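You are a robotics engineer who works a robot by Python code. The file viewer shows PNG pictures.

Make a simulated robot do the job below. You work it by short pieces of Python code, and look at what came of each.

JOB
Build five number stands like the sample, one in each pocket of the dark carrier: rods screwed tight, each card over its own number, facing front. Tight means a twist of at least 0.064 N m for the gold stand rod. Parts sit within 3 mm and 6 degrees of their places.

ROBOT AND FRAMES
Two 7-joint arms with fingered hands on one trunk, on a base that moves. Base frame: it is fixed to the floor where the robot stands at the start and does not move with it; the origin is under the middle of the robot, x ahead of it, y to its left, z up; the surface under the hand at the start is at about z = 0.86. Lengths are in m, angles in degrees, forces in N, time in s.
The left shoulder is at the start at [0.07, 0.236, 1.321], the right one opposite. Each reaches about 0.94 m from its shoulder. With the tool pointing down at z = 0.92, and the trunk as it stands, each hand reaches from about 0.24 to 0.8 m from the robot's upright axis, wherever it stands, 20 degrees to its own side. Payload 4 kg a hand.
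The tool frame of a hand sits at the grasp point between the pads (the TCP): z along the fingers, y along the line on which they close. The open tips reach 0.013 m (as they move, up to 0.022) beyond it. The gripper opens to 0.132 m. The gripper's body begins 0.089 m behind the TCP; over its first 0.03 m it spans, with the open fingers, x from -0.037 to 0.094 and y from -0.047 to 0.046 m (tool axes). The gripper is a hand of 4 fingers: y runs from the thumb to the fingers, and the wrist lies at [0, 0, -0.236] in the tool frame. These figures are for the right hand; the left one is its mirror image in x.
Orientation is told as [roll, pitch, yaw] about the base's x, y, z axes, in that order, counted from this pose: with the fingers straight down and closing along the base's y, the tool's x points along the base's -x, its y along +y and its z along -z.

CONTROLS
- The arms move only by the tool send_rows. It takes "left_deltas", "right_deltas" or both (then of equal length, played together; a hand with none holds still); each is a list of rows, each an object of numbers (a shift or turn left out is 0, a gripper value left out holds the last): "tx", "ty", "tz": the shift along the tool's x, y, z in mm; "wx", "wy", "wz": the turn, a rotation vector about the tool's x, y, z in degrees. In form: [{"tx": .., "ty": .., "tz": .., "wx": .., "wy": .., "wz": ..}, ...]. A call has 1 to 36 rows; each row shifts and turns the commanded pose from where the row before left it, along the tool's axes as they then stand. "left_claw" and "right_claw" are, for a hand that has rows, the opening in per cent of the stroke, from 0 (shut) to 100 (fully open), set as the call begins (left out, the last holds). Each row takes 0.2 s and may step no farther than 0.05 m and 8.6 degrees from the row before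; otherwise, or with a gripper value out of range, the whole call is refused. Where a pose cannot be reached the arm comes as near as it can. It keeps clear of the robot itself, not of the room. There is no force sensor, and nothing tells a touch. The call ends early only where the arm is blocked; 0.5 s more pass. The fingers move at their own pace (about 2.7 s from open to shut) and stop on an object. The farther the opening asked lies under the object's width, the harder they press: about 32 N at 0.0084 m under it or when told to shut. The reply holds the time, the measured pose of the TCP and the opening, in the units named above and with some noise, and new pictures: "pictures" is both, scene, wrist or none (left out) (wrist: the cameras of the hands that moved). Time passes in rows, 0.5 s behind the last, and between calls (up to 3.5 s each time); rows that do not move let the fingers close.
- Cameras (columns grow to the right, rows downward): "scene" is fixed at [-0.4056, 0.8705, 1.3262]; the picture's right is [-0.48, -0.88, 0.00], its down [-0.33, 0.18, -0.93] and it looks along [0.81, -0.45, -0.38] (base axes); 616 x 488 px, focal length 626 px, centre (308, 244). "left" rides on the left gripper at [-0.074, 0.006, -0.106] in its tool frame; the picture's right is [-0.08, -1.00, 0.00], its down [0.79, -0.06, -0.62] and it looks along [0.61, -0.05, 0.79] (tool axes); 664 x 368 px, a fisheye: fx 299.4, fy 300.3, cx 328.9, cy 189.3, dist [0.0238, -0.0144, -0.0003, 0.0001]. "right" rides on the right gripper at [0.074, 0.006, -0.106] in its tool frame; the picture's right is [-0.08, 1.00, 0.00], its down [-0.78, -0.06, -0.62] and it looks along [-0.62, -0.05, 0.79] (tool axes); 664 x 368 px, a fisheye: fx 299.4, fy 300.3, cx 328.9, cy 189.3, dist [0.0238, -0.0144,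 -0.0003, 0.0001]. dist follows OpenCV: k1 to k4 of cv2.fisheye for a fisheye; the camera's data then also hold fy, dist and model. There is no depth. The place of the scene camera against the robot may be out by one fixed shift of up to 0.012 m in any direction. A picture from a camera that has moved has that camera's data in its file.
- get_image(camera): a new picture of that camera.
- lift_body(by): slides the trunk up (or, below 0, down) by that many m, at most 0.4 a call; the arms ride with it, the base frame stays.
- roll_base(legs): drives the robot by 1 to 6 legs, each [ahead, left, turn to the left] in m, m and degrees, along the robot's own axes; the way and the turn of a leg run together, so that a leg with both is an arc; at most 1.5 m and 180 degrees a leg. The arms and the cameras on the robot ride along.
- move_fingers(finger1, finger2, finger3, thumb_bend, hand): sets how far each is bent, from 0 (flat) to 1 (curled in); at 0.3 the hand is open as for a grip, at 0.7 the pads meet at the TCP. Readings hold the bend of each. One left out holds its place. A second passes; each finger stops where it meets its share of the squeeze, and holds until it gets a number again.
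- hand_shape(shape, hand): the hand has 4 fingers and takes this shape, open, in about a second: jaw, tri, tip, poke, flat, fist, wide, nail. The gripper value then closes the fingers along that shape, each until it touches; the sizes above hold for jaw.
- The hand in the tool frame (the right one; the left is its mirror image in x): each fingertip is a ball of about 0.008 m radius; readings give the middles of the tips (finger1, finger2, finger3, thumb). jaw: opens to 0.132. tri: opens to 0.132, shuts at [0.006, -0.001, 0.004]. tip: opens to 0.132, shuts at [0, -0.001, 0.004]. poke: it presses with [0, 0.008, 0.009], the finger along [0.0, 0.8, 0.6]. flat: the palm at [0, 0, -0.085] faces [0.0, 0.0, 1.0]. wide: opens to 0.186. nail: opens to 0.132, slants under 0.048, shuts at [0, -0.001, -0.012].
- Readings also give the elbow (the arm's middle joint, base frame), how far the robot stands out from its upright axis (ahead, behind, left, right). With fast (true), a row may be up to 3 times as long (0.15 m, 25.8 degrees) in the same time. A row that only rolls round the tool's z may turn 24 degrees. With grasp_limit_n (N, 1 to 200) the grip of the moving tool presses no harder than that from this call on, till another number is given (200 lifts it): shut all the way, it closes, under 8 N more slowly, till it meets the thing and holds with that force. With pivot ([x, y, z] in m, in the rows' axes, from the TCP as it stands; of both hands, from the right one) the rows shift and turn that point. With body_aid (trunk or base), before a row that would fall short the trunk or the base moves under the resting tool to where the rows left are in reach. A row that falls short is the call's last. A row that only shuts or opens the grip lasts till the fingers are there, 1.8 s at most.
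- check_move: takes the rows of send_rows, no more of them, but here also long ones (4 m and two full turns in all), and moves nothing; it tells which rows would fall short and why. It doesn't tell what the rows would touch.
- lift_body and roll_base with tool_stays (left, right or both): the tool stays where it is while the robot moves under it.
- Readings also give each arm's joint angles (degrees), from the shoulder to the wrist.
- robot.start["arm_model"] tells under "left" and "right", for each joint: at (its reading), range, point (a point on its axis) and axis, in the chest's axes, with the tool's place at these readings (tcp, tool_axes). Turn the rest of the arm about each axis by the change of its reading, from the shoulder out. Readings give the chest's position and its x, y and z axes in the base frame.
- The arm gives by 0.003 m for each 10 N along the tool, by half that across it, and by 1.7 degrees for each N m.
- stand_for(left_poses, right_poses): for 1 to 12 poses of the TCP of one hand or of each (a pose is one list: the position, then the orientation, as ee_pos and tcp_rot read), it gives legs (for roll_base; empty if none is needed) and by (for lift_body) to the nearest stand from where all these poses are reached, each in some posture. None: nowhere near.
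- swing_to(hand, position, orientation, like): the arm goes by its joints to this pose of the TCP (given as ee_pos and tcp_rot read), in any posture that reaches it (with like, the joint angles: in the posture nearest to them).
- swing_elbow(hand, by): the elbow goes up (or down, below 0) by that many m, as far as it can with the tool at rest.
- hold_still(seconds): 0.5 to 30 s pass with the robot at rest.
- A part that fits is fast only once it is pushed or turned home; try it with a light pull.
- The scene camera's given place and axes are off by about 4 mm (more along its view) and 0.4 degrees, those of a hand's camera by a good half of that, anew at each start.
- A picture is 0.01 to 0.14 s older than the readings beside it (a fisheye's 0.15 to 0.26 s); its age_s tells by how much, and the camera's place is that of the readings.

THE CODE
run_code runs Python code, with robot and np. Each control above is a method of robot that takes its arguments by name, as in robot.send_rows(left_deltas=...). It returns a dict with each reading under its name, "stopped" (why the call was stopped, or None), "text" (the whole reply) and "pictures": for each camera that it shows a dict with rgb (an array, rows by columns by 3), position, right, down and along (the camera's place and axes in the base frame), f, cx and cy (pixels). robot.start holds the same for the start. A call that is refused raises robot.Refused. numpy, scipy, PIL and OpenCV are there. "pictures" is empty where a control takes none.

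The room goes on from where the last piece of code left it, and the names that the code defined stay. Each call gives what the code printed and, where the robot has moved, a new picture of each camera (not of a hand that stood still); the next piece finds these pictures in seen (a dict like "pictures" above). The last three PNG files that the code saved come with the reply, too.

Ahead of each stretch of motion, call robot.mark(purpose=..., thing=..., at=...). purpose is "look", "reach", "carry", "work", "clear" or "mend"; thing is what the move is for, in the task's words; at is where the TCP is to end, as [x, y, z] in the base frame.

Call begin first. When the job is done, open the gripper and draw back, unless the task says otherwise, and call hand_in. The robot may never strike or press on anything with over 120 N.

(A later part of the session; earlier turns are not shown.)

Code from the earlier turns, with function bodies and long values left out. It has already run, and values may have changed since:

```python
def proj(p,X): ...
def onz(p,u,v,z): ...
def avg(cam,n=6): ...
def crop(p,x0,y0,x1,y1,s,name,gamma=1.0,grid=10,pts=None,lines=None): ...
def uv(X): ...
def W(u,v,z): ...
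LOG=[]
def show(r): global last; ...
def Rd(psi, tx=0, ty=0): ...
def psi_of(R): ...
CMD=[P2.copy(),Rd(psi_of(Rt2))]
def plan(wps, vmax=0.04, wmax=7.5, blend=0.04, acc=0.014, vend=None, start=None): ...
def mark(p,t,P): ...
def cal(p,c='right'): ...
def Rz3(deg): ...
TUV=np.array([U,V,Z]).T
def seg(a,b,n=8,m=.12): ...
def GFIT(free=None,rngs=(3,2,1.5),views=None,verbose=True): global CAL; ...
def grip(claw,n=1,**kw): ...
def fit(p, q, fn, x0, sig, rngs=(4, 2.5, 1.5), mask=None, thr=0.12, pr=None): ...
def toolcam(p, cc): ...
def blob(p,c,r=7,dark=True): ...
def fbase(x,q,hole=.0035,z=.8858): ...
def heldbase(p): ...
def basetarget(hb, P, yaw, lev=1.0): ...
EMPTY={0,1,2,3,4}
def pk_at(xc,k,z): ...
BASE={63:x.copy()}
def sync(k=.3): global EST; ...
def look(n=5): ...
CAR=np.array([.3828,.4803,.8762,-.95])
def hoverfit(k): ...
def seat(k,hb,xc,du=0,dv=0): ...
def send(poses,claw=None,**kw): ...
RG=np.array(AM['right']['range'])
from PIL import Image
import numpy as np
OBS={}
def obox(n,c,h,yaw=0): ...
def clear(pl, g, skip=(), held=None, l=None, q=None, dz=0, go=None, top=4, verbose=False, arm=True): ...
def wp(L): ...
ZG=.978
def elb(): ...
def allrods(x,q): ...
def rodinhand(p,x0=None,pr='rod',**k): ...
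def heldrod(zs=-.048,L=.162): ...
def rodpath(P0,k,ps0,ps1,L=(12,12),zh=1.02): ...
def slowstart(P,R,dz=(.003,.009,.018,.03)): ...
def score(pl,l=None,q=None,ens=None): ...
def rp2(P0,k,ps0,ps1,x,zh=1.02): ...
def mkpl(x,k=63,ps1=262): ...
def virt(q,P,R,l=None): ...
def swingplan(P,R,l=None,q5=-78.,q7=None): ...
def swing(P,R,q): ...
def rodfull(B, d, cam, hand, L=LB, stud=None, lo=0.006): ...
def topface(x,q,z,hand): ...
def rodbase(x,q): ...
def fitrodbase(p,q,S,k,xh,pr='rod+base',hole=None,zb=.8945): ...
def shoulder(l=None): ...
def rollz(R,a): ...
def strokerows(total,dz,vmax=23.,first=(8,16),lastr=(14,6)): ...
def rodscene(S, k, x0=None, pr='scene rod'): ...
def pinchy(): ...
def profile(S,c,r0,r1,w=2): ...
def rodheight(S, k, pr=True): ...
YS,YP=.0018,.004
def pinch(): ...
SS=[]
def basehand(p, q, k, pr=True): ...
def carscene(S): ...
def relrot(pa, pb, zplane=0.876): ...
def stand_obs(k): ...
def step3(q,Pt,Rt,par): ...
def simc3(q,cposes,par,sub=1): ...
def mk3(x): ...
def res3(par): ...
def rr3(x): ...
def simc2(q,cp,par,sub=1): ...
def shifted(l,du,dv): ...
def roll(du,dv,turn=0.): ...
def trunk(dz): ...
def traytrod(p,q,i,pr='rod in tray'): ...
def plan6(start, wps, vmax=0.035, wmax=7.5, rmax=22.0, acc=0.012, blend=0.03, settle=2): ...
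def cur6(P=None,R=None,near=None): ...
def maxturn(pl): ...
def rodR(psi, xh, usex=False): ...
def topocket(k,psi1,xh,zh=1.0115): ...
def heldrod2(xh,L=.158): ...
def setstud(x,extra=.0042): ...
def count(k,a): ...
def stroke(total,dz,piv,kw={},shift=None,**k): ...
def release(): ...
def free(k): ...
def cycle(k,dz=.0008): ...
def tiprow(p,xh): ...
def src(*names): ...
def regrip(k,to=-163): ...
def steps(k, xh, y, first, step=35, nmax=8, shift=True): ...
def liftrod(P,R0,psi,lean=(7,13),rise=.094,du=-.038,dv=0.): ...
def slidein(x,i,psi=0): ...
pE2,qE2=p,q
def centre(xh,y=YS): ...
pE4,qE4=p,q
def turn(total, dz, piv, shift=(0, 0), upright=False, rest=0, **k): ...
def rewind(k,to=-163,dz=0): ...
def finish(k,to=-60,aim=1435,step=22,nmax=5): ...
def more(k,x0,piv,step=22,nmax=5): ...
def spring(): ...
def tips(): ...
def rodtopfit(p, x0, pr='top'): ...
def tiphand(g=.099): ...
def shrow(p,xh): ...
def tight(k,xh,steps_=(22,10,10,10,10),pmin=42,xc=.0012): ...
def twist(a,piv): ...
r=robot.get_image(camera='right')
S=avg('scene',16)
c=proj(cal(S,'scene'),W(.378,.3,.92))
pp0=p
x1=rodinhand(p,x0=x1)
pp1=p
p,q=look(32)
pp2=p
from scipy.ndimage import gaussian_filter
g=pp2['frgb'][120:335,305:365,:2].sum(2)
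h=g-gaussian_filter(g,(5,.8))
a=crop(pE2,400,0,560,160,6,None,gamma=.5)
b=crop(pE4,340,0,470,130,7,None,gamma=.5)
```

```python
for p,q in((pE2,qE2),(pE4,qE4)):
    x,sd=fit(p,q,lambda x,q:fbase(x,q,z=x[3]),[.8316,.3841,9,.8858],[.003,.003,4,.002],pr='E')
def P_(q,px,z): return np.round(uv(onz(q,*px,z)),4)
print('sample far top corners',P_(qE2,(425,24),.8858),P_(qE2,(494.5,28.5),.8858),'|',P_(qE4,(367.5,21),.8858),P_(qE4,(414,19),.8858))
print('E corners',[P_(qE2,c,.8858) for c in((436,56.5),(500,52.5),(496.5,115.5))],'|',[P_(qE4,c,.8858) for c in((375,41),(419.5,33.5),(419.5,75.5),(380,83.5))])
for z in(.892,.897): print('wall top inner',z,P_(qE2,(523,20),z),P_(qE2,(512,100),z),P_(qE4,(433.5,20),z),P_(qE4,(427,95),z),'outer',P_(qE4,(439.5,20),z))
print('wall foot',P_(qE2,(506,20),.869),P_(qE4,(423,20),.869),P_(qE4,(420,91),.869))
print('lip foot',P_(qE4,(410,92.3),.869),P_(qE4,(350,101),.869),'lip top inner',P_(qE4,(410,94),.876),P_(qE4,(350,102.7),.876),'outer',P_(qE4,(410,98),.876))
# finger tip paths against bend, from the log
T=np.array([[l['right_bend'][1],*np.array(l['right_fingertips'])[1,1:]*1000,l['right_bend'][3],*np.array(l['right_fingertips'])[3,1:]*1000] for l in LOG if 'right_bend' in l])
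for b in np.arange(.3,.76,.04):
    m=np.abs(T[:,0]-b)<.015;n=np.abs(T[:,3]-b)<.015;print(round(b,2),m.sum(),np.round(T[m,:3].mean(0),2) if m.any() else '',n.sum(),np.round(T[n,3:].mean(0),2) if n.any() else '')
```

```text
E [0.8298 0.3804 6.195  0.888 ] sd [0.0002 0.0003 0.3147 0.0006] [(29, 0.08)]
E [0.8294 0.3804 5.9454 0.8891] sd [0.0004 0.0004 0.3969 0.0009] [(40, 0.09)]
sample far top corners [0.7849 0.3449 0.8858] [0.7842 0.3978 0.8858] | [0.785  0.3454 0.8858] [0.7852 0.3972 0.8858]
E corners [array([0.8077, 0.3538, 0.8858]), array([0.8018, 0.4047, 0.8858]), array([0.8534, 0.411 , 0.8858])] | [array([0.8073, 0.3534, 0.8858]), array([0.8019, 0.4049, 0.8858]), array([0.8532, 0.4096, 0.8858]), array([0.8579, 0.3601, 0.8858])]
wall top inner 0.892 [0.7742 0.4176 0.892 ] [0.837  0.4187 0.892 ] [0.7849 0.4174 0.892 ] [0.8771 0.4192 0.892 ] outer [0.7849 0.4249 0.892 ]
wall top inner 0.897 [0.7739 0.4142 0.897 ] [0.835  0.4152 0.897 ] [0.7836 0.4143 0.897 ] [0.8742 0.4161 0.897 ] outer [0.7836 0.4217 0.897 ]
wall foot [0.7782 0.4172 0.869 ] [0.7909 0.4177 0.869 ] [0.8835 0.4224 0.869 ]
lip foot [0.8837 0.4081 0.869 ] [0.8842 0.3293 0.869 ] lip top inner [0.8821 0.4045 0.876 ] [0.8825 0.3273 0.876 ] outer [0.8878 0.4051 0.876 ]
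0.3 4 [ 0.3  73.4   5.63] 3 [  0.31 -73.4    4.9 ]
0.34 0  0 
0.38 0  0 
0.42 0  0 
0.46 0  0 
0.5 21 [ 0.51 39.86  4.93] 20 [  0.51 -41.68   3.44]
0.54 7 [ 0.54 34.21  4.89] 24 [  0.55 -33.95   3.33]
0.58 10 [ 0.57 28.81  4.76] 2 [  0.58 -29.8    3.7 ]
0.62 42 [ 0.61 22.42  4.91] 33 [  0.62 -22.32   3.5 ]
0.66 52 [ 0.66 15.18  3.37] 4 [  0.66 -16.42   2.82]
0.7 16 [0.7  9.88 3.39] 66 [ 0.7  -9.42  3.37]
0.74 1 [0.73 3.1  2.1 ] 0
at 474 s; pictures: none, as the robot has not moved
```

```python
EE=np.array([.8301,.382,6.2])
OBS['E']=['b',np.array([.8301,.382,.877]),np.array([.026,.026,.009]),Rz3(6.2)]
OBS['traywallL']=['b',np.array([.70,.4205,.8805]),np.array([.186,.0035,.0125]),Rz3(.8)]
OBS['lipfar']=['b',np.array([.8885,.162,.8695]),np.array([.003,.26,.0065]),Rz3(.8)]
print(RG.tolist())
s=cur6(near=0);print(s)
pl=plan6(s,[(s[0]+.004,s[1]-.004,s[2],74,0,0),(s[0]+.02,s[1]-.06,s[2],80,0,0),(.56,.175,.99,90,0,0),(.70,.165,.985,95,0,0)],vmax=.04,blend=.04)
Q=clear([tuple(CMD)]+pl,.054,top=4);print(len(pl),score(pl))
l1=shifted(virt(Q[-1],*pl[-1]),.128,.106)
A=(W(.828,.271,.985),Rd(95));clear([pl[-1],A],.054,arm=False)
pl2=plan6(np.r_[.828,.271,.985,95,0,0],[(.842,.33,.94,96,0,0),(.8335,.382,.906,96.2,0,0),(.8335,.382,.883,96.2,0,0)],vmax=.025)
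Q2=clear([A]+pl2,.054,l=l1,skip=('E','trayfloor','table'),top=6);print(score(pl2,l1))
l2=virt(Q2[-1],*pl2[-1],l1)
hb_=np.array([[x,y,.004,.011] for x in(-.016,0,.016) for y in(-.016,0,.016)])
pl3=plan6(np.r_[.8335,.382,.883,96.2,0,0],[(.837,.38,.915,96,0,0),(.842,.31,.955,95,0,0),(.80,.26,.985,94,0,0),(.66,.29,.985,93,0,0),(.52,.55,.95,91,0,0),(.40,.655,.925,89,0,0),(.385,.66,.897,89,0,0)],vmax=.03)
Q3=clear(pl3[2:],.047,l=l2,held=hb_,skip=('E','trayfloor','table','carrier'),top=6,verbose=True);print(score(pl3,l2))
```

```text
[[-66.0, 170.0], [-23.0, 147.0], [-147.0, 147.0], [2.0, 144.0], [-84.0, 84.0], [-115.0, 115.0], [-172.0, 172.0]]
[ 0.3795  0.2986  0.9937 64.0261  0.0488 -0.0734]
  model0: err 0 margin 11 (j5) elbow z 1.387..1.409 end [ 0.482 -0.001  1.389] [ 104   66 -127   70  -69   14  -43] dq 9
  model1: err 0 margin 10 (j5) elbow z 1.381..1.408 end [ 0.482 -0.003  1.381] [ 100   66 -121   69  -71   11  -44] dq 9
  gaps: R65 1 (f3 at [0.395 0.261 0.994]); P65 6 (f3 at [0.398 0.256 0.994]); card64 22 (thumb at [0.7   0.165 0.985]); card61 25 (thumb at [0.7   0.165 0.985]); shelf 61 (arm at [0.381 0.297 0.994])
16 (array([0.0609, 0.0615, 0.0612]), array([10.7359,  9.7091,  9.7425]), array([0., 0., 0.]), array([1.3894, 1.381 , 1.3884]))
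  gaps: card62 22 (f3 at [0.779 0.231 0.985]); card64 22 (thumb at [0.706 0.17  0.985]); card61 25 (thumb at [0.7   0.165 0.985]); s_card 34 (box at [0.804 0.251 0.985]); shelf 227 (wrist at [0.7   0.165 0.985])
  model0: err 0 margin 15 (j5) elbow z 1.319..1.389 end [0.615 0.233 1.319] [  83   44 -121   47  -59   19  -39] dq 4
  model1: err 0 margin 15 (j5) elbow z 1.319..1.389 end [0.615 0.233 1.319] [  83   44 -121   47  -59   19  -39] dq 4
  gaps: s_base -2 (f3 at [0.833 0.382 0.883]); lipfar 4 (thumb at [0.833 0.382 0.883]); s_rod 7 (f2 at [0.834 0.38  0.904]); traywallL 9 (f3 at [0.833 0.382 0.883]); s_clip 20 (palm at [0.835 0.375 0.908]); s_card 24 (arm at [0.833 0.382 0.883]); shelf 47 (arm at [0.828 0.271 0.985])
(array([0.0483, 0.0481, 0.0477]), array([15.7722, 15.8165, 15.9465]), array([0., 0., 0.]), array([1.3192, 1.3192, 1.3255]))
  model0: err 0 margin 10 (j5) elbow z 1.319..1.386 end [0.519 0.433 1.319] [  84    8 -111   85  -68   -4   36] dq 8
      [0.838 0.363 0.925] [  89   49 -121   53  -63   18  -40] [0.62  0.205 1.347]
      [0.84  0.337 0.939] [  91   54 -121   57  -65   16  -41] [0.621 0.179 1.357]
      [0.838 0.312 0.954] [  94   58 -121   61  -66   15  -42] [0.619 0.152 1.367]
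      [0.825 0.29  0.967] [  98   64 -122   68  -68   12  -41] [0.614 0.12  1.376]
      [0.807 0.272 0.978] [ 101   69 -122   75  -70    9  -40] [0.605 0.088 1.381]
      [0.784 0.265 0.984] [ 104   73 -122   83  -72    6  -37] [0.597 0.064 1.382]
      [0.755 0.27  0.985] [ 105   76 -122   90  -73    3  -32] [0.591 0.05  1.381]
      [0.726 0.276 0.985] [ 106   78 -122   97  -73    1  -27] [0.587 0.039 1.38 ]
      [0.697 0.282 0.985] [ 106   79 -122  104  -74   -1  -22] [0.583 0.032 1.378]
      [0.67  0.291 0.985] [ 106   79 -122  109  -74   -2  -17] [0.582 0.031 1.378]
      [0.65  0.309 0.982] [ 105   77 -122  113  -73   -3  -11] [0.588 0.043 1.38 ]
      [0.636 0.335 0.979] [ 104   73 -121  114  -72   -3   -6] [0.598 0.067 1.383]
      [0.622 0.361 0.975] [ 102   68 -121  114  -71   -4   -1] [0.607 0.092 1.385]
      [0.608 0.387 0.972] [ 100   64 -120  114  -70   -4    3] [0.614 0.12  1.386]
      [0.594 0.413 0.968] [  99   59 -118  113  -69   -4    8] [0.618 0.148 1.385]
      [0.58  0.439 0.965] [  97   54 -117  112  -69   -4   11] [0.621 0.177 1.383]
      [0.566 0.465 0.961] [  96   50 -116  110  -69   -4   15] [0.621 0.206 1.38 ]
      [0.552 0.491 0.958] [  95   45 -115  108  -69   -4   18] [0.618 0.234 1.377]
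      [0.537 0.518 0.954] [  93   40 -114  106  -69   -3   20] [0.614 0.263 1.373]
      [0.522 0.543 0.951] [  92   36 -113  103  -69   -3   23] [0.607 0.29  1.368]
      [0.503 0.565 0.947] [  91   31 -112  101  -69   -3   25] [0.598 0.316 1.363]
      [0.481 0.584 0.942] [  90   27 -111   99  -69   -3   28] [0.588 0.34  1.357]
      [0.459 0.603 0.937] [  89   22 -110   97  -69   -3   31] [0.575 0.363 1.352]
      [0.437 0.623 0.933] [  88   18 -110   94  -70   -3   33] [0.561 0.386 1.346]
      [0.415 0.642 0.928] [  87   14 -110   90  -70   -3   35] [0.544 0.408 1.341]
      [0.396 0.656 0.917] [  86   10 -110   87  -69   -3   36] [0.529 0.425 1.332]
      [0.388 0.659 0.902] [  84    8 -111   85  -68   -4   36] [0.521 0.431 1.322]
      [0.386 0.66  0.898] [  84    8 -111   85  -68   -4   36] [0.519 0.432 1.32 ]
      [0.385 0.66  0.897] [  84    8 -111   85  -68   -4   36] [0.519 0.433 1.319]
      [0.385 0.66  0.897] [  84    8 -111   85  -68   -4   36] [0.519 0.433 1.319]
  model1: err 0 margin 10 (j5) elbow z 1.328..1.383 end [0.517 0.436 1.328] [  85    7 -114   85  -66   -3   37] dq 8
  gaps: s_card 3 (box at [0.748 0.271 0.985]); s_rod 11 (f3 at [0.839 0.357 0.928]); card62 20 (HELD at [0.762 0.268 0.985]); card64 22 (f1 at [0.777 0.266 0.984]); s_clip 22 (palm at [0.839 0.35  0.932]); s_bar 25 (palm at [0.839 0.357 0.928]); shelf 50 (arm at [0.608 0.387 0.972])
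(array([0.0508, 0.0527, 0.0331]), array([ 9.9301, 10.4629, 11.9245]), array([0., 0., 0.]), array([1.3194, 1.3281, 1.3318]))
at 474 s; pictures: none, as the robot has not moved
```

```python
mark('reach','stand base',W(.8335,.382,.883))
pl=plan6(s,[(s[0]+.004,s[1]-.05,s[2],78,0,0),(.45,.215,s[2],84,0,0),(.70,.16,.985,95,0,0)],vmax=.04,blend=.03)
clear([tuple(CMD)]+pl[:6],.09,arm=False);Q=clear([tuple(CMD)]+pl,.054,top=4);print(len(pl),score(pl))
show(robot.hand_shape(shape='jaw',hand='right'))
send(pl,41,fast=True);print(elb());assert elb()[2]<1.402
s_=shoulder();roll(.27-s_[0],.19-s_[1]);sync(1)
p,q=look(8)
x,sd=fit(p,q,lambda x,q:fbase(x,q,z=x[3]),[*EE,.8858],[.004,.004,3,.002],rngs=(8,5,2.5,1.5),pr='E')
```

```text
gaps: P65 13 (f3 at [0.386 0.263 0.994]); R65 16 (f3 at [0.402 0.242 0.994]); R64 43 (f3 at [0.38  0.299 0.994]); P64 44 (f3 at [0.38  0.299 0.994]); shelf 230 (wrist at [0.495 0.205 0.992])
  model0: err 0 margin 10 (j4) elbow z 1.389..1.408 end [ 0.481 -0.004  1.389] [ 104   66 -128   70  -69   13  -43] dq 9
  model1: err 0 margin 10 (j4) elbow z 1.381..1.408 end [ 0.481 -0.007  1.381] [ 100   67 -121   69  -71   11  -45] dq 10
  gaps: R65 6 (f3 at [0.386 0.263 0.994]); P65 12 (f3 at [0.386 0.263 0.994]); card64 23 (thumb at [0.7   0.16  0.985]); card61 24 (thumb at [0.7   0.16  0.985]); shelf 61 (arm at [0.38  0.299 0.994])
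15 (array([0.0614, 0.062 , 0.062 ]), array([10.1054, 10.1193, 10.0346]), array([0., 0., 0.]), array([1.3895, 1.3807, 1.388 ]))
t 474.7 stop None uvz [0.3807 0.2978 0.9941] rpy [-0.2  0.2 64.1] gap 0.1311 q [105.0, 56.1, -122.1, 130.2, -69.7, -6.0, 53.9] chest 1.3687
t 478.6 stop None uvz [0.6988 0.1587 0.9833] rpy [-0.1 -0.1 95.2] gap 0.0543 q [106.1, 66.7, -129.3, 71.3, -68.4, 13.7, -42.7] chest 1.3634
  meas [0.7001 0.1601 0.9831] psi 94.98 meas-cmd mm [ 0.1  0.1 -1.9] deg(tool) [-0.01 -0.14  0.02]
  rows 15 dt 3.9
[ 0.4776 -0.0034  1.3897]
t 480.6 stop None uvz [0.8243 0.2667 0.9819] rpy [ 0.   0.  95.3] gap 0.0542 q [106.0, 66.5, -129.3, 71.0, -68.4, 13.8, -42.7] chest 1.3628
  shoulder [0.271 0.192 1.363] hd 47.3 elbow [0.6042 0.1033 1.3883] cmd [0.823  0.2592 0.985 ] dt 2.0
E [0.8341 0.3697 5.9978 0.902 ] sd [0.0001 0.0006 0.3782 0.0007] [(30, 0.2)]
at 481 s; pictures: scene, right, left
```

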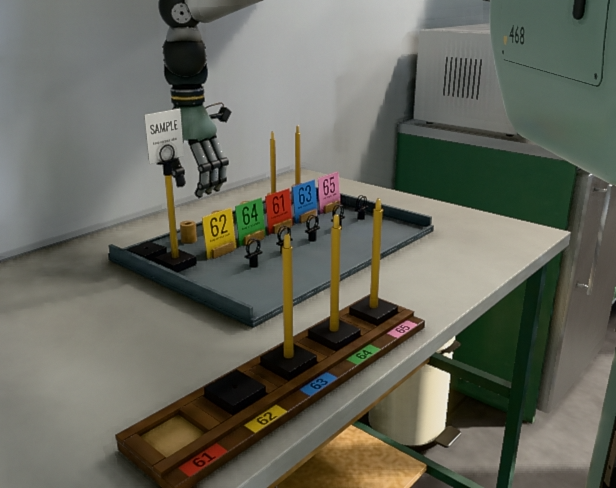

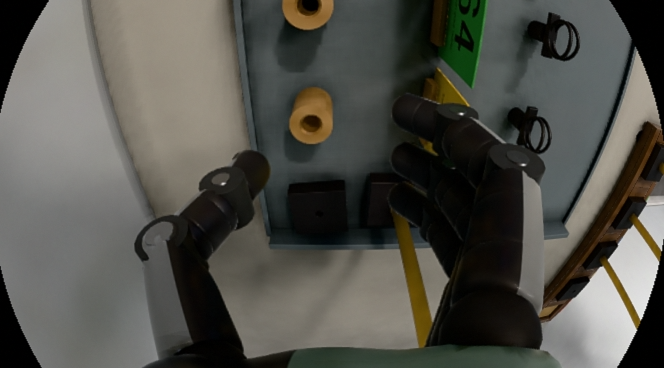

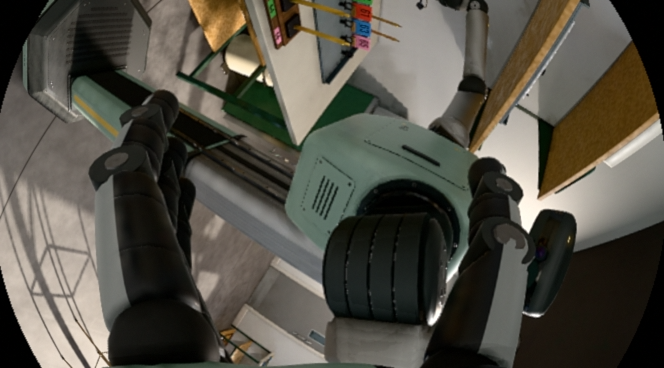

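```python
h=blob(p,(319,213),6);print(h,uv(onz(q,*h,.8858)))
x,sd=fit(p,q,lambda x,q:fbase(x,q),[*uv(onz(q,*h,.8858))[:2],6],[.003,.003,3],rngs=(3,2,1.5),pr='E')
crop(p,270,150,430,260,6,'a.png',.45,pts=proj(q,fbase(x,q)[:,:3]))
s=cur6(near=90);print(s)
pl=plan6(s,[(.842,.33,.945,96,0,0),(.835,.381,.915,96.2,0,0),(.834,.382,.908,96.2,0,0)],vmax=.025)
Q2=clear([tuple(CMD)]+pl,.054,skip=('trayfloor','table'),top=6);print(score(pl))
```

```text
[319.2268 213.3716] [0.8325 0.3832 0.8858]
E [0.8329 0.3827 5.8277] sd [0.0001 0.0002 0.4499] [(37, 0.25)]
[ 0.8244  0.2674  0.983  95.176  -0.0503 -0.0191]
  model0: err 0 margin 15 (j5) elbow z 1.334..1.387 end [0.618 0.226 1.334] [  88   46 -122   51  -62   19  -39] dq 4
  model1: err 0 margin 15 (j5) elbow z 1.335..1.387 end [0.618 0.226 1.335] [  88   46 -122   51  -61   19  -39] dq 4
  gaps: s_rod 8 (f2 at [0.834 0.382 0.908]); E 10 (f2 at [0.834 0.382 0.908]); traywallL 12 (f3 at [0.834 0.382 0.908]); s_base 13 (f3 at [0.834 0.382 0.908]); s_clip 20 (palm at [0.834 0.382 0.909]); lipfar 21 (thumb at [0.834 0.382 0.908]); shelf 49 (arm at [0.824 0.267 0.983])
(array([0.0503, 0.0499, 0.0494]), array([15.655 , 15.7693, 15.9145]), array([0., 0., 0.]), array([1.3344, 1.3346, 1.3412]))
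at 481 s; pictures: a.png
```

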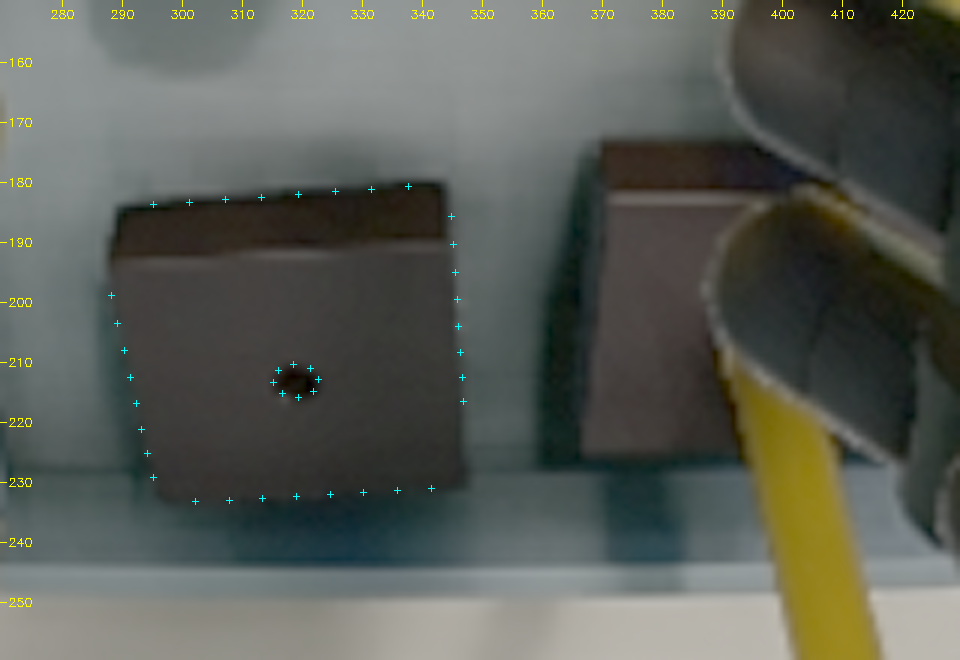

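```python
send(pl);tips();p,q=look(10)
x,sd=fit(p,q,lambda x,q:fbase(x,q),[.8315,.3825,6],[.003,.003,3],rngs=(6,3,1.5),pr='E')
P,R=EST;print('E in tool',np.round(1000*R.T@(W(x[0],x[1],.8858)-P),1),'yaw diff',round(psi_of(R)-90-x[2],2))
Sx=np.vstack([seg(W(.785,.345,.8858),W(.785,.3975,.8858),12)[:,:3]])
crop(p,220,60,460,230,4,'a.png',.45,pts=np.vstack([proj(q,fbase(x,q)[:,:3]),proj(q,Sx)]))
```

```text
t 482.9 stop None uvz [0.8328 0.3813 0.909 ] rpy [ 0.  -0.2 96.2] gap 0.0542 q [87.6, 46.4, -122.6, 50.9, -60.8, 19.5, -38.6] chest 1.3664
  meas [0.8318 0.383  0.909 ] psi 96.1 meas-cmd mm [-2.2  1.   1. ] deg(tool) [ 0.16 -0.15  0.1 ]
  rows 10 dt 2.3
  tips [[23.0, 35.5, 5.8], [0.1, 35.6, 5.2], [-22.3, 34.4, 5.4], [0.4, -37.1, 3.6]] [0.54, 0.54, 0.54, 0.53] jaw 0.0542
E [0.8306 0.3829 5.9586] sd [0.0001 0.0001 0.2469] [(38, 0.23)]
E in tool [-0.8  1.7 23.2] yaw diff 0.19
at 483 s; pictures: scene, right, a.png
```

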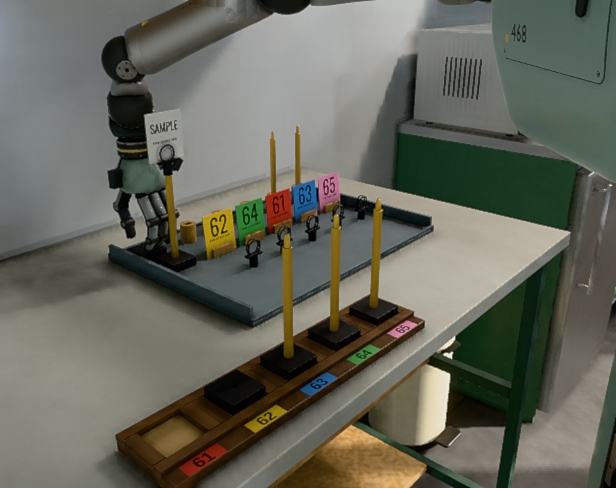

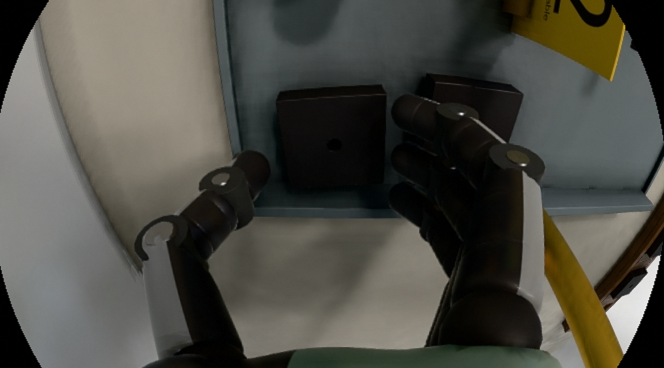

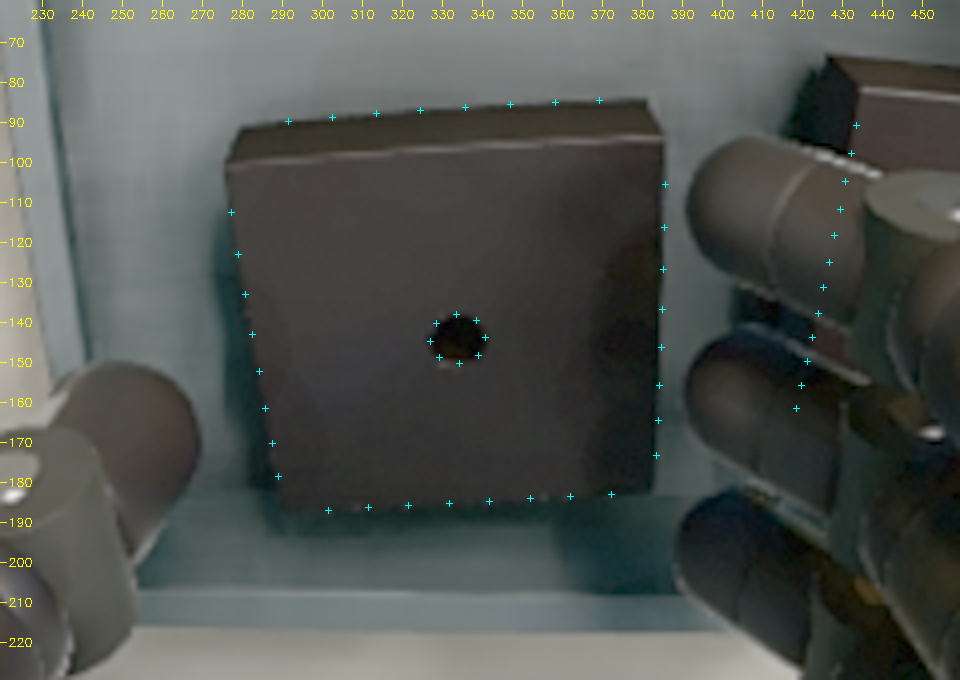

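```python
qt=toolcam(p,CAL['right'])
for px in((391,112),(390.5,159),(388,200),(270,170)): print(np.round(1000*onz(qt,*px,.005),1))
P0,R0=CMD[0].copy(),CMD[1].copy();e=R.T@(W(x[0],x[1],.8858)-P)
dz=e[2]+.0028
a=P0+R0@[e[0]-.0005,.0003,dz-.0065];b=P0+R0@[e[0]-.0005,-.0032,dz]
pl=plan([(a,R0)],vmax=.007,acc=.004)+[(a+f*(b-a),R0) for f in(.35,.7,.95,1)]
send(pl);p,q=look(6);hb,pts=heldbase(p);tips()
crop(p,220,60,460,230,4,'a.png',.45,pts=pts)
```

```text
[23.4 26.5  5. ]
[ 0.4 27.   5. ]
[-23.7  27.    5. ]
[ -1.5 -28.2   5. ]
t 485.1 stop None uvz [0.8349 0.3834 0.8833] rpy [ 0.1 -0.2 96.2] gap 0.0545 q [83.7, 43.7, -122.8, 45.8, -58.3, 21.5, -39.1] chest 1.3664
  meas [0.8342 0.3843 0.8852] psi 96.1 meas-cmd mm [-2.4  0.6  2.9] deg(tool) [-0.09 -0.09  0.09]
  rows 9 dt 2.2
held [ 0.0013  0.0016 -0.002   0.6849 -1.061   0.048 ] sd [0.0001 0.0001 0.0003 0.5566 0.5097 0.2527] [(37, 0.26)]
  tips [[23.0, 35.5, 5.8], [0.1, 35.6, 5.2], [-22.3, 34.4, 5.4], [0.4, -37.1, 3.6]] [0.53, 0.54, 0.53, 0.53] jaw 0.0545
at 485 s; pictures: scene, right, a.png
```

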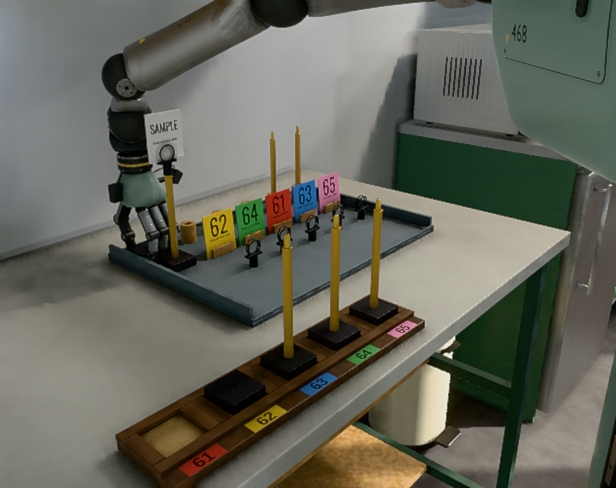

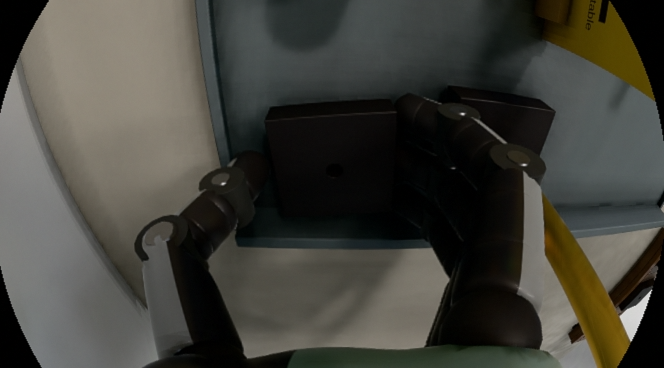

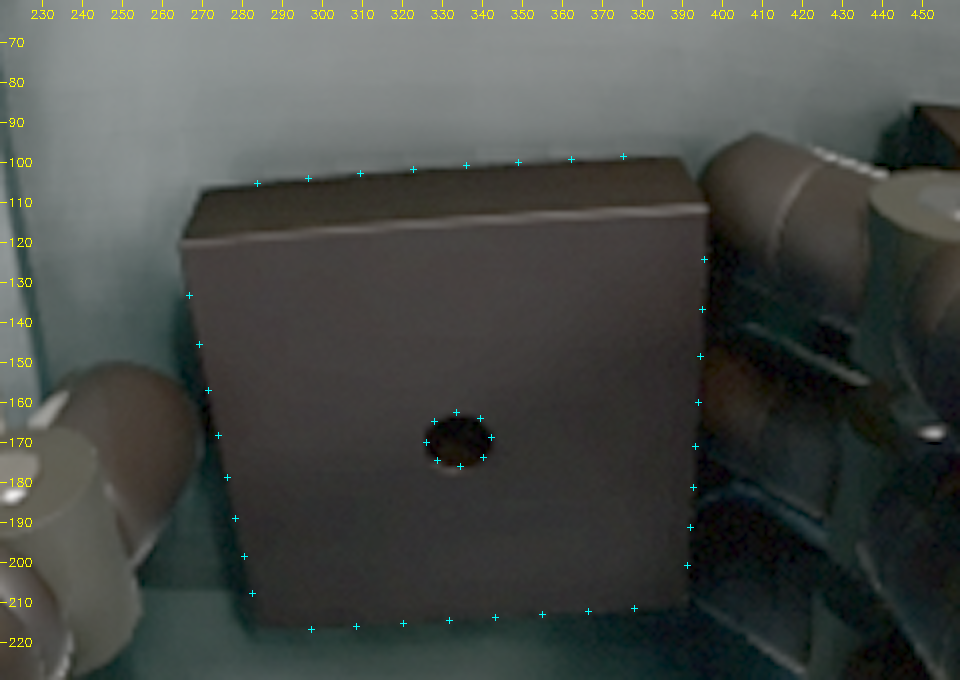

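```python
grip(25,grasp_limit_n=200);show(robot.hold_still(seconds=1));tips()
p,q=look(6);hb,pts=heldbase(p)
mark('carry','stand base',W(.385,.66,.897))
P0,R0=CMD[0].copy(),CMD[1].copy()
pl=[(P0+TUV@[du,0,d],R0) for du,d in((0,.001),(0,.003),(0,.006),(.0005,.010),(.001,.015),(.002,.021),(.003,.027),(.0035,.031),(.004,.033))]
send(pl);p,q=look(6);hb,pts=heldbase(p);tips()
```

```text
t 486.2 stop None uvz [0.8351 0.3824 0.8828] rpy [ 0.1 -0.2 96.2] gap 0.047 q [83.7, 43.7, -122.8, 45.9, -58.2, 21.4, -39.1] chest 1.3664
  meas [0.8357 0.384  0.8829] psi 96.04 meas-cmd mm [-0.3  0.2  0.1] deg(tool) [-0.11 -0.1   0.14]
  rows 1 dt 1.1
t 487.2 stop None uvz [0.835  0.3824 0.8828] rpy [ 0.1 -0.2 96.2] gap 0.0471 q [83.7, 43.7, -122.8, 45.9, -58.2, 21.4, -39.1] chest 1.3664
  tips [[23.5, 31.1, 5.0], [-0.1, 31.8, 5.9], [-23.5, 32.6, 5.1], [0.2, -30.1, 3.0]] [0.56, 0.56, 0.56, 0.56] jaw 0.0471
held [ 0.0012  0.0005 -0.004   1.0696 -0.9531 -0.5112] sd [0.0002 0.0001 0.0002 0.5078 0.3905 0.2355] [(36, 0.27)]
t 489.3 stop None uvz [0.8391 0.3829 0.9164] rpy [ 0.  -0.2 96.2] gap 0.0468 q [87.9, 45.5, -122.6, 48.7, -61.9, 20.6, -39.9] chest 1.3657
  meas [0.84   0.3848 0.9161] psi 96.08 meas-cmd mm [0.3 1.2 0.2] deg(tool) [0.16 0.01 0.08]
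  rows 9 dt 2.1
held [ 0.0011  0.0006 -0.0038  1.1569  0.1273 -0.0847] sd [0.0001 0.0001 0.0002 0.4343 0.3266 0.2124] [(36, 0.14)]
  tips [[23.5, 31.1, 5.0], [-0.1, 31.8, 5.9], [-23.5, 32.6, 5.1], [0.2, -30.1, 3.0]] [0.56, 0.56, 0.56, 0.56] jaw 0.0468
at 489 s; pictures: scene, right
```

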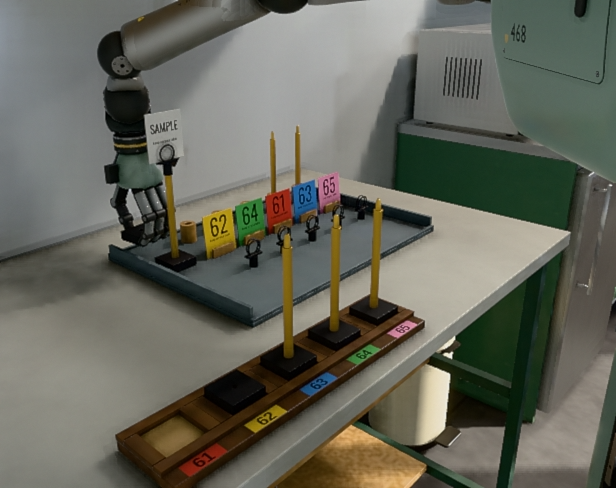

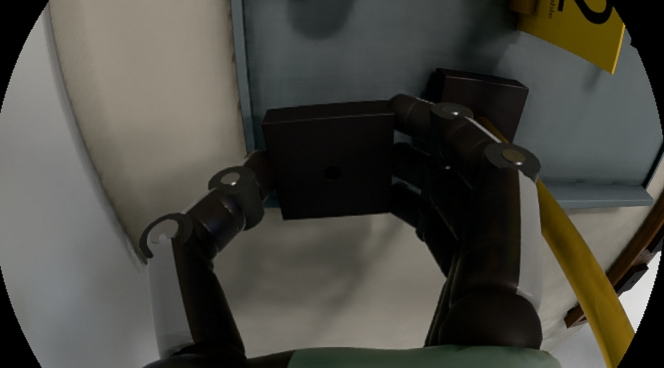

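```python
OBS.pop('E')
T=basetarget(hb,pk_at(CAR,61,.9125),89.1,.5);e=cur6(*T,near=90);print(e,EMPTY)
s=cur6(near=90)
pl=plan6(s,[(.844,.31,.958,95,0,0),(.815,.25,.985,94,0,0),(.69,.255,.985,93,0,0),(.53,.53,.955,91,0,0),(e[0]+.012,e[1]-.004,.93,*e[3:]),tuple(e)],vmax=.018,acc=.003,blend=.04)
Q3=clear([tuple(CMD)]+pl,.047,held=hb_,skip=('trayfloor','table'),top=6);sc=score(pl);print(len(pl),sc)
assert sc[0].min()>.025
```

```text
[ 0.3863  0.6614  0.9087 89.015  -0.5774  0.0727] {0}
  model0: err 0 margin 9 (j5) elbow z 1.330..1.385 end [0.52  0.432 1.33 ] [  86    8 -111   86  -68   -2   36] dq 5
  model1: err 0 margin 9 (j5) elbow z 1.337..1.382 end [0.518 0.435 1.337] [  87    8 -113   86  -66   -1   37] dq 5
  gaps: carrier 11 (HELD at [0.386 0.661 0.909]); s_rod 13 (f3 at [0.842 0.352 0.934]); traywallL 15 (HELD at [0.84  0.384 0.916]); card62 20 (HELD at [0.725 0.254 0.985]); card64 20 (HELD at [0.761 0.252 0.985]); s_card 21 (box at [0.749 0.253 0.985]); shelf 51 (arm at [0.61  0.392 0.97 ])
54 (array([0.0505, 0.0542, 0.0333]), array([ 8.9465,  9.3623, 10.3805]), array([0., 0., 0.]), array([1.3304, 1.3371, 1.3406]))
at 489 s; pictures: none, as the robot has not moved
```

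```python
pl=plan6(s,[(.844,.31,.958,95,0,0),(.815,.25,.985,94,0,0),(.69,.255,.985,93,0,0),(.53,.53,.955,91,0,0),(e[0]+.012,e[1]-.004,.93,*e[3:]),tuple(e)],vmax=.0285,acc=.004,blend=.04);print(len(pl))
assert len(pl)<=36
send(pl);print(elb());tips();hb,xc=hoverfit(61)
```

```text
38
Traceback (most recent call last):
  File "code213", line 2, in <module>
    assert len(pl)<=36
           ^^^^^^^^^^^
AssertionError
at 489 s; pictures: none, as the robot has not moved
```

```python
pl=plan6(s,[(.844,.31,.958,95,0,0),(.815,.25,.985,94,0,0),(.69,.255,.985,93,0,0),(.53,.53,.955,91,0,0),(e[0]+.012,e[1]-.004,.93,*e[3:]),tuple(e)],vmax=.031,acc=.0045,blend=.04);print(len(pl))
assert len(pl)<=36
send(pl);print(elb());tips();hb,xc=hoverfit(61)
```

```text
36
t 497.2 stop None uvz [0.3854 0.6592 0.9085] rpy [ 0.6  0.  89.2] gap 0.046 q [86.8, 8.8, -111.8, 87.3, -67.2, -1.8, 36.9] chest 1.3627
  meas [0.3859 0.6604 0.9079] psi 89.0 meas-cmd mm [-0.4 -1.  -0.8] deg(tool) [0.03 0.03 0.02]
  rows 36 dt 7.9
[0.5193 0.4342 1.3328]
  tips [[22.4, 30.6, 4.3], [-0.1, 31.8, 5.9], [-23.5, 32.6, 5.1], [0.0, -32.2, 3.1]] [0.56, 0.56, 0.56, 0.56] jaw 0.046
held [ 0.001  -0.     -0.0035  0.2285  0.2005 -0.1592] sd [0.0001 0.0001 0.0002 0.4643 0.3708 0.2377] [(35, 0.14)]
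carrier [ 0.3823  0.4777  0.8761 -1.1967] sd [0.0004 0.0002 0.0004 0.124 ] [(15, 0.17)]
base top now [0.3857 0.6588 0.9117] pocket [0.386  0.6577 0.8935]
at 497 s; pictures: scene, right, a.png
```

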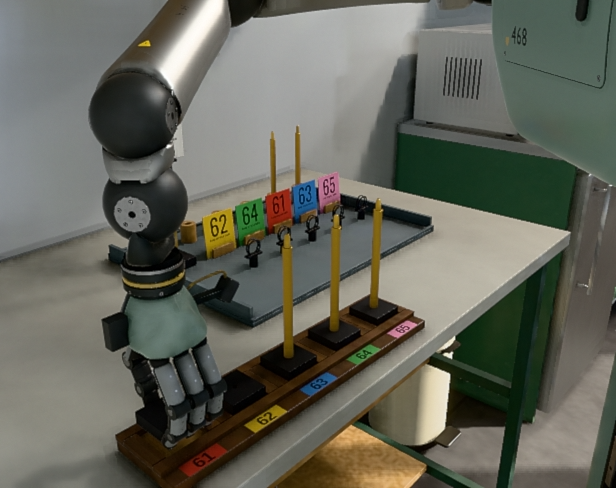

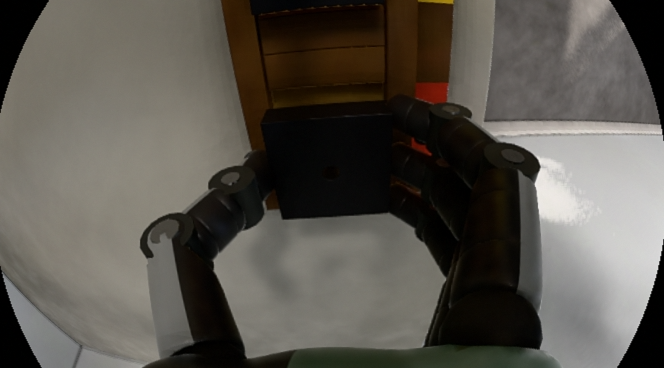

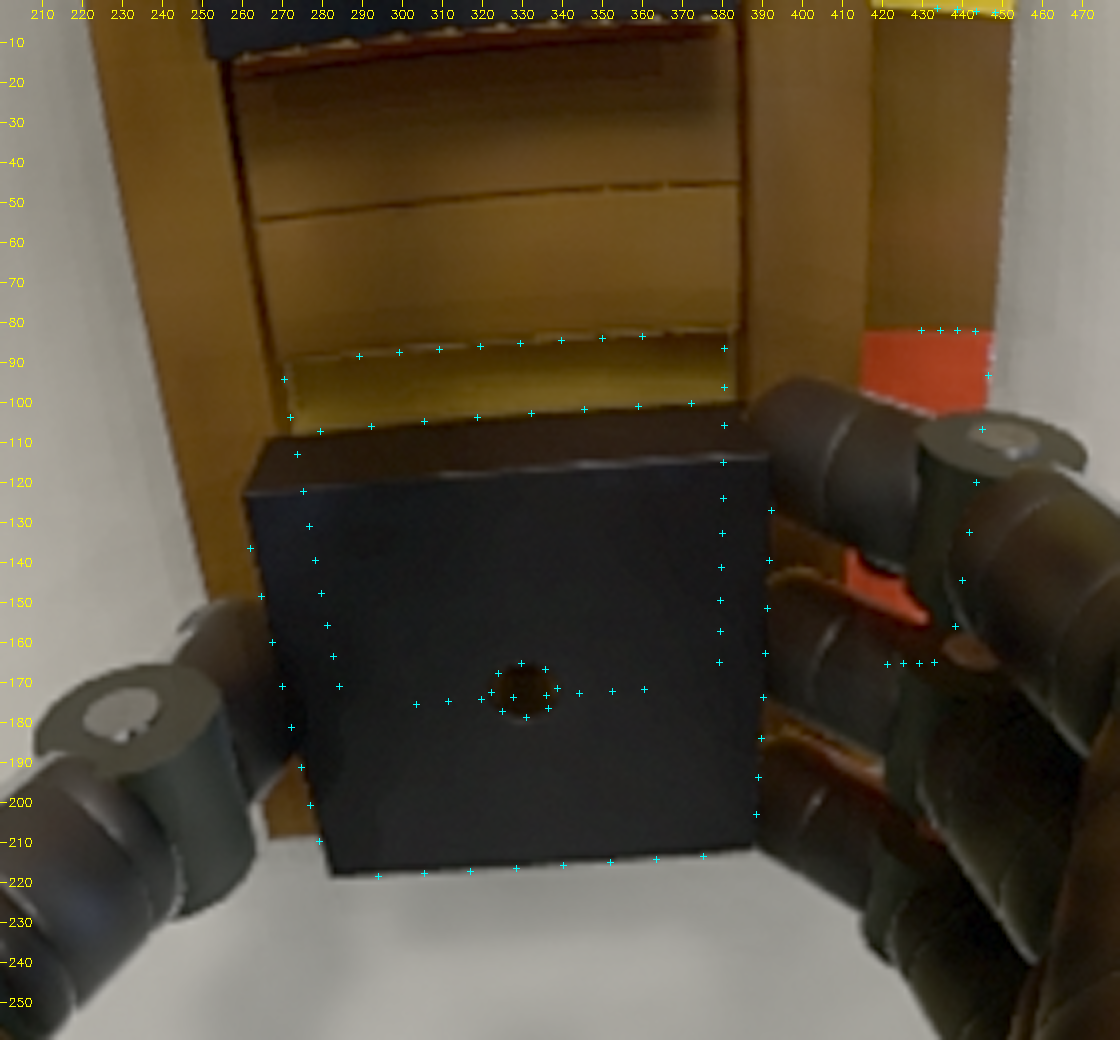

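```python
x=seat(61,hb,xc)
S=avg('scene',12);c=proj(cal(S,'scene'),W(.385,.66,.89));crop(S,c[0]-70,c[1]-60,c[0]+110,c[1]+60,5,'b.png',gamma=.6)
```

```text
t 498.3 stop None uvz [0.3866 0.6582 0.8968] rpy [ 0.4 -0.2 88.6] gap 0.0461 q [85.7, 8.7, -112.4, 86.5, -66.3, -2.9, 36.8] chest 1.3629
  meas [0.3851 0.6596 0.8964] psi 88.61 meas-cmd mm [-1.4 -0.2  0.6] deg(tool) [-0.11 -0.04 -0.02]
  rows 5 dt 1.1
t 500.0 stop None uvz [0.3867 0.6587 0.8969] rpy [ 0.3 -0.3 88.7] gap 0.064 q [85.6, 8.7, -112.3, 86.4, -66.2, -2.8, 36.6] chest 1.3628
  meas [0.387  0.6606 0.8962] psi 88.49 meas-cmd mm [0.5 0.8 0.5] deg(tool) [-0.36 -0.08  0.09]
  rows 1 dt 1.7
placed [ 0.3855  0.6585 -0.9396  0.8943] sd [0.     0.0001 0.1828 0.0002] [(34, 0.16)]
at 500 s; pictures: scene, right, a.png, b.png
```

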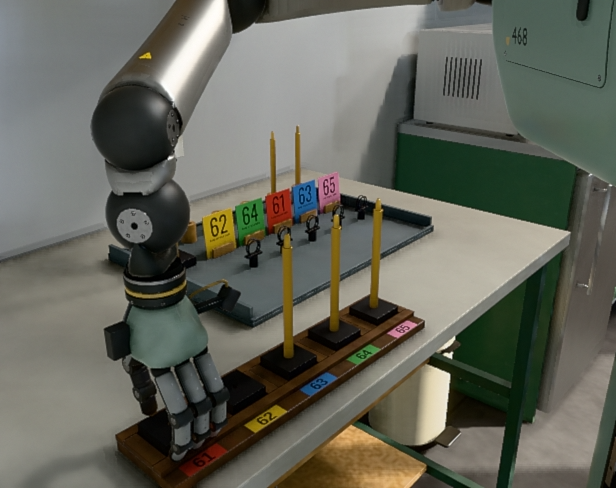

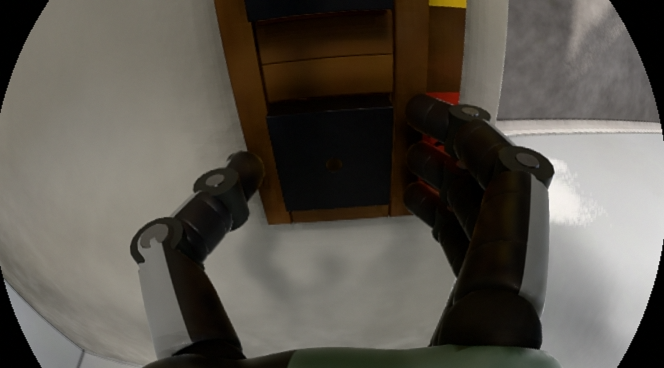

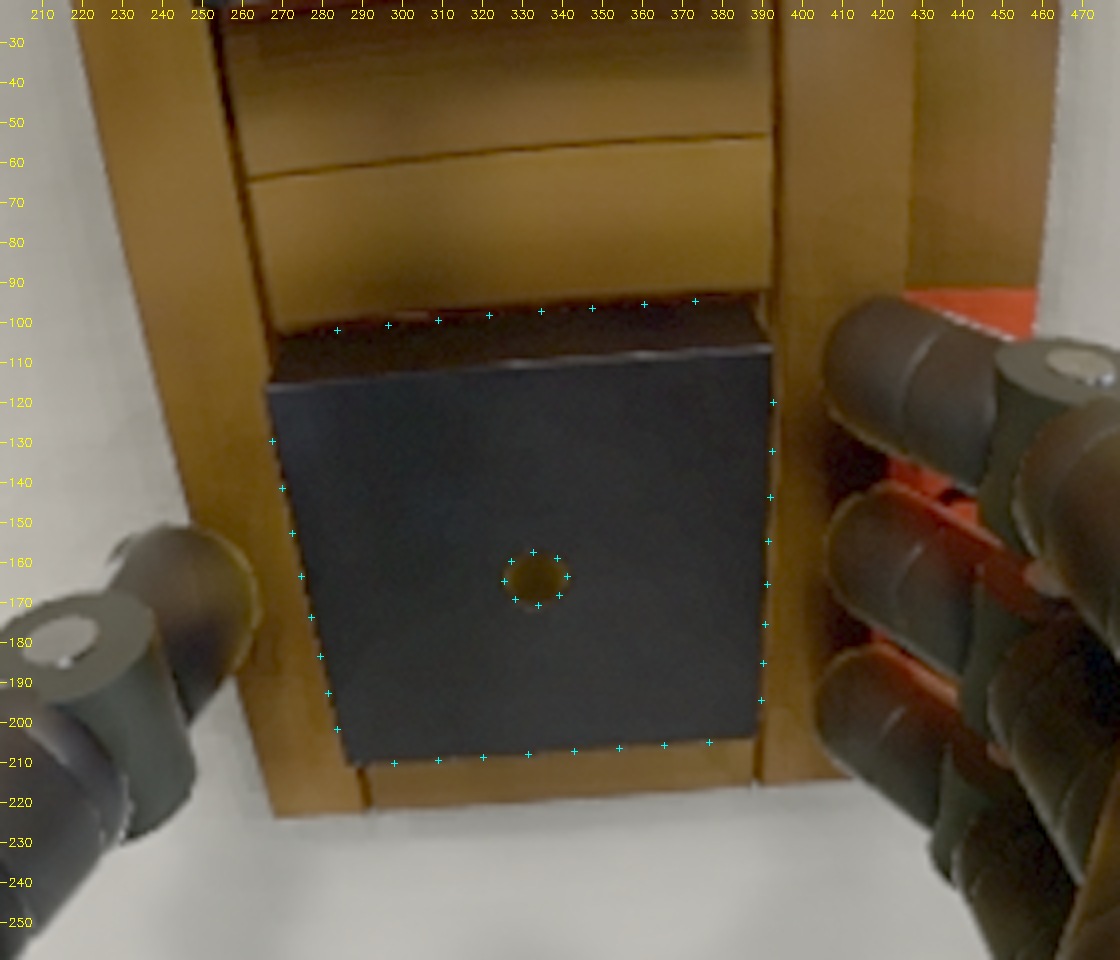

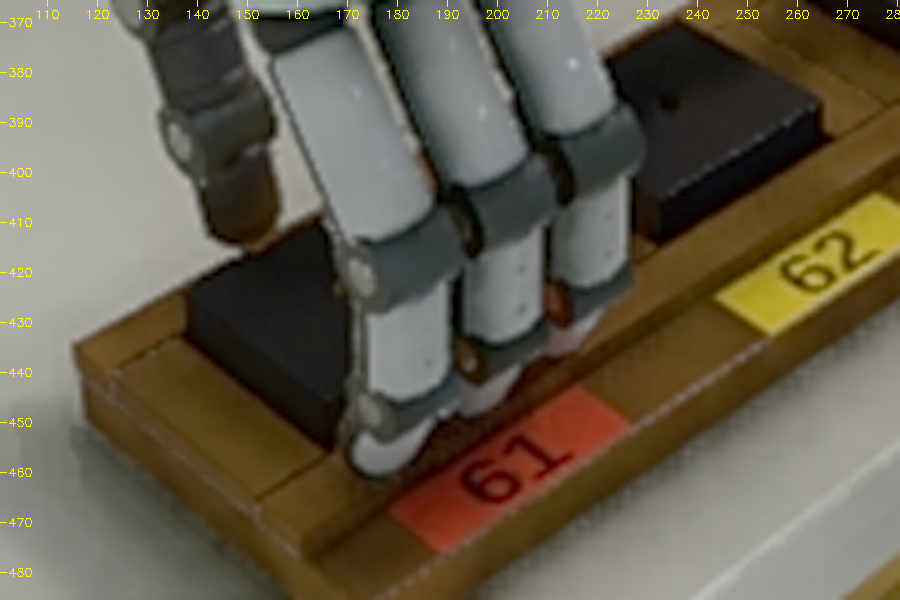

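```python
obox('base61',(BASE[61][0],BASE[61][1],.885),(.026,.026,.009)) if False else OBS.__setitem__('base61',['b',np.array([BASE[61][0],BASE[61][1],.885]),np.array([.026,.026,.009]),Rz3(-1)])
sync();s=cur6(near=90)
pl=plan6(s,[(s[0]+.001,s[1],.935,88,0,0),(.52,.56,.97,65,0,0),(.66,.27,.981,20,0,0),(.78,.17,.981,0,0,0)],vmax=.042,blend=.04)
Q=clear([tuple(CMD)]+pl,.06,top=5);print(len(pl),score(pl))
l1=shifted(virt(Q[-1],*pl[-1]),-.008,-.13);P1=W(.772,.04,.981)
pl2=plan(wp([(.8384,.0428-YS,ZG,0,0,0)]),start=(P1,Rd(0)),vmax=.02,acc=.01)
Q2=clear([(P1,Rd(0))]+pl2,.04,l=l1,skip=('rod4','pin4'),top=3);print(score(pl2,l1))
l2=virt(Q2[-1],*pl2[-1],l1)
pl3=liftrod(*pl2[-1],0,rise=.099,dv=0);Q3=clear(pl3[2:],.024,l=l2,skip=('rod4','pin4','hold4'),held=heldrod(),top=5,go=.032);print(score(pl3,l2))
```

```text
model0: err 0 margin 8 (j5) elbow z 1.324..1.391 end [0.56  0.001 1.365] [ 110   85 -125   83  -76    3   46] dq 7
  model1: err 0 margin 7 (j5) elbow z 1.325..1.400 end [0.559 0.001 1.363] [ 106   85 -120   83  -76    3   45] dq 7
  gaps: carrier 1 (thumb at [0.387 0.66  0.896]); base61 3 (f3 at [0.387 0.66  0.896]); card64 18 (f1 at [0.766 0.181 0.981]); card62 18 (f3 at [0.724 0.217 0.981]); card61 18 (thumb at [0.745 0.199 0.981]); shelf 36 (arm at [0.542 0.514 0.972])
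22 (array([0.0453, 0.036 , 0.0497]), array([7.6968, 7.468 , 7.5167]), array([0., 0., 0.]), array([1.3651, 1.3628, 1.3645]))
  model0: err 0 margin 8 (j5) elbow z 1.365..1.373 end [ 0.583 -0.067  1.373] [ 103   74 -125   62  -71   14   37] dq 6
  model1: err 0 margin 8 (j5) elbow z 1.365..1.371 end [ 0.583 -0.068  1.37 ] [ 101   74 -123   62  -72   13   37] dq 6
  gaps: rod5 7 (thumb at [0.838 0.041 0.978]); pin5 10 (thumb at [0.838 0.041 0.978]); card63 18 (f1 at [0.772 0.04  0.981]); shelf 63 (arm at [0.834 0.041 0.978])
(array([0.0628, 0.0651, 0.0629]), array([8.6514, 8.639 , 8.6609]), array([0., 0., 0.]), array([1.373 , 1.3704, 1.373 ]))
  model0: err 1 margin 0 (j5) elbow z 1.349..1.387 end [ 0.518 -0.172  1.349] [ 122   96 -114   85  -84    2   37] dq 8
  model1: err 0 margin 1 (j5) elbow z 1.357..1.389 end [ 0.517 -0.173  1.357] [ 107   95 -101   85  -82    4   38] dq 32
  gaps: pin5 11 (thumb at [0.838 0.041 0.999]); trayfloor 14 (HELD at [0.838 0.041 0.999]); rod5 14 (thumb at [0.838 0.041 0.999]); table 20 (HELD at [0.838 0.041 0.999]); lipfar 44 (HELD at [0.838 0.041 0.999]); shelf 47 (arm at [0.838 0.041 1.021])
(array([0.0492, 0.0472, 0.0399]), array([0.    , 1.1186, 0.    ]), array([0.0007, 0.0001, 0.0005]), array([1.3491, 1.3567, 1.3492]))
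at 500 s; pictures: none, as the robot has not moved
```

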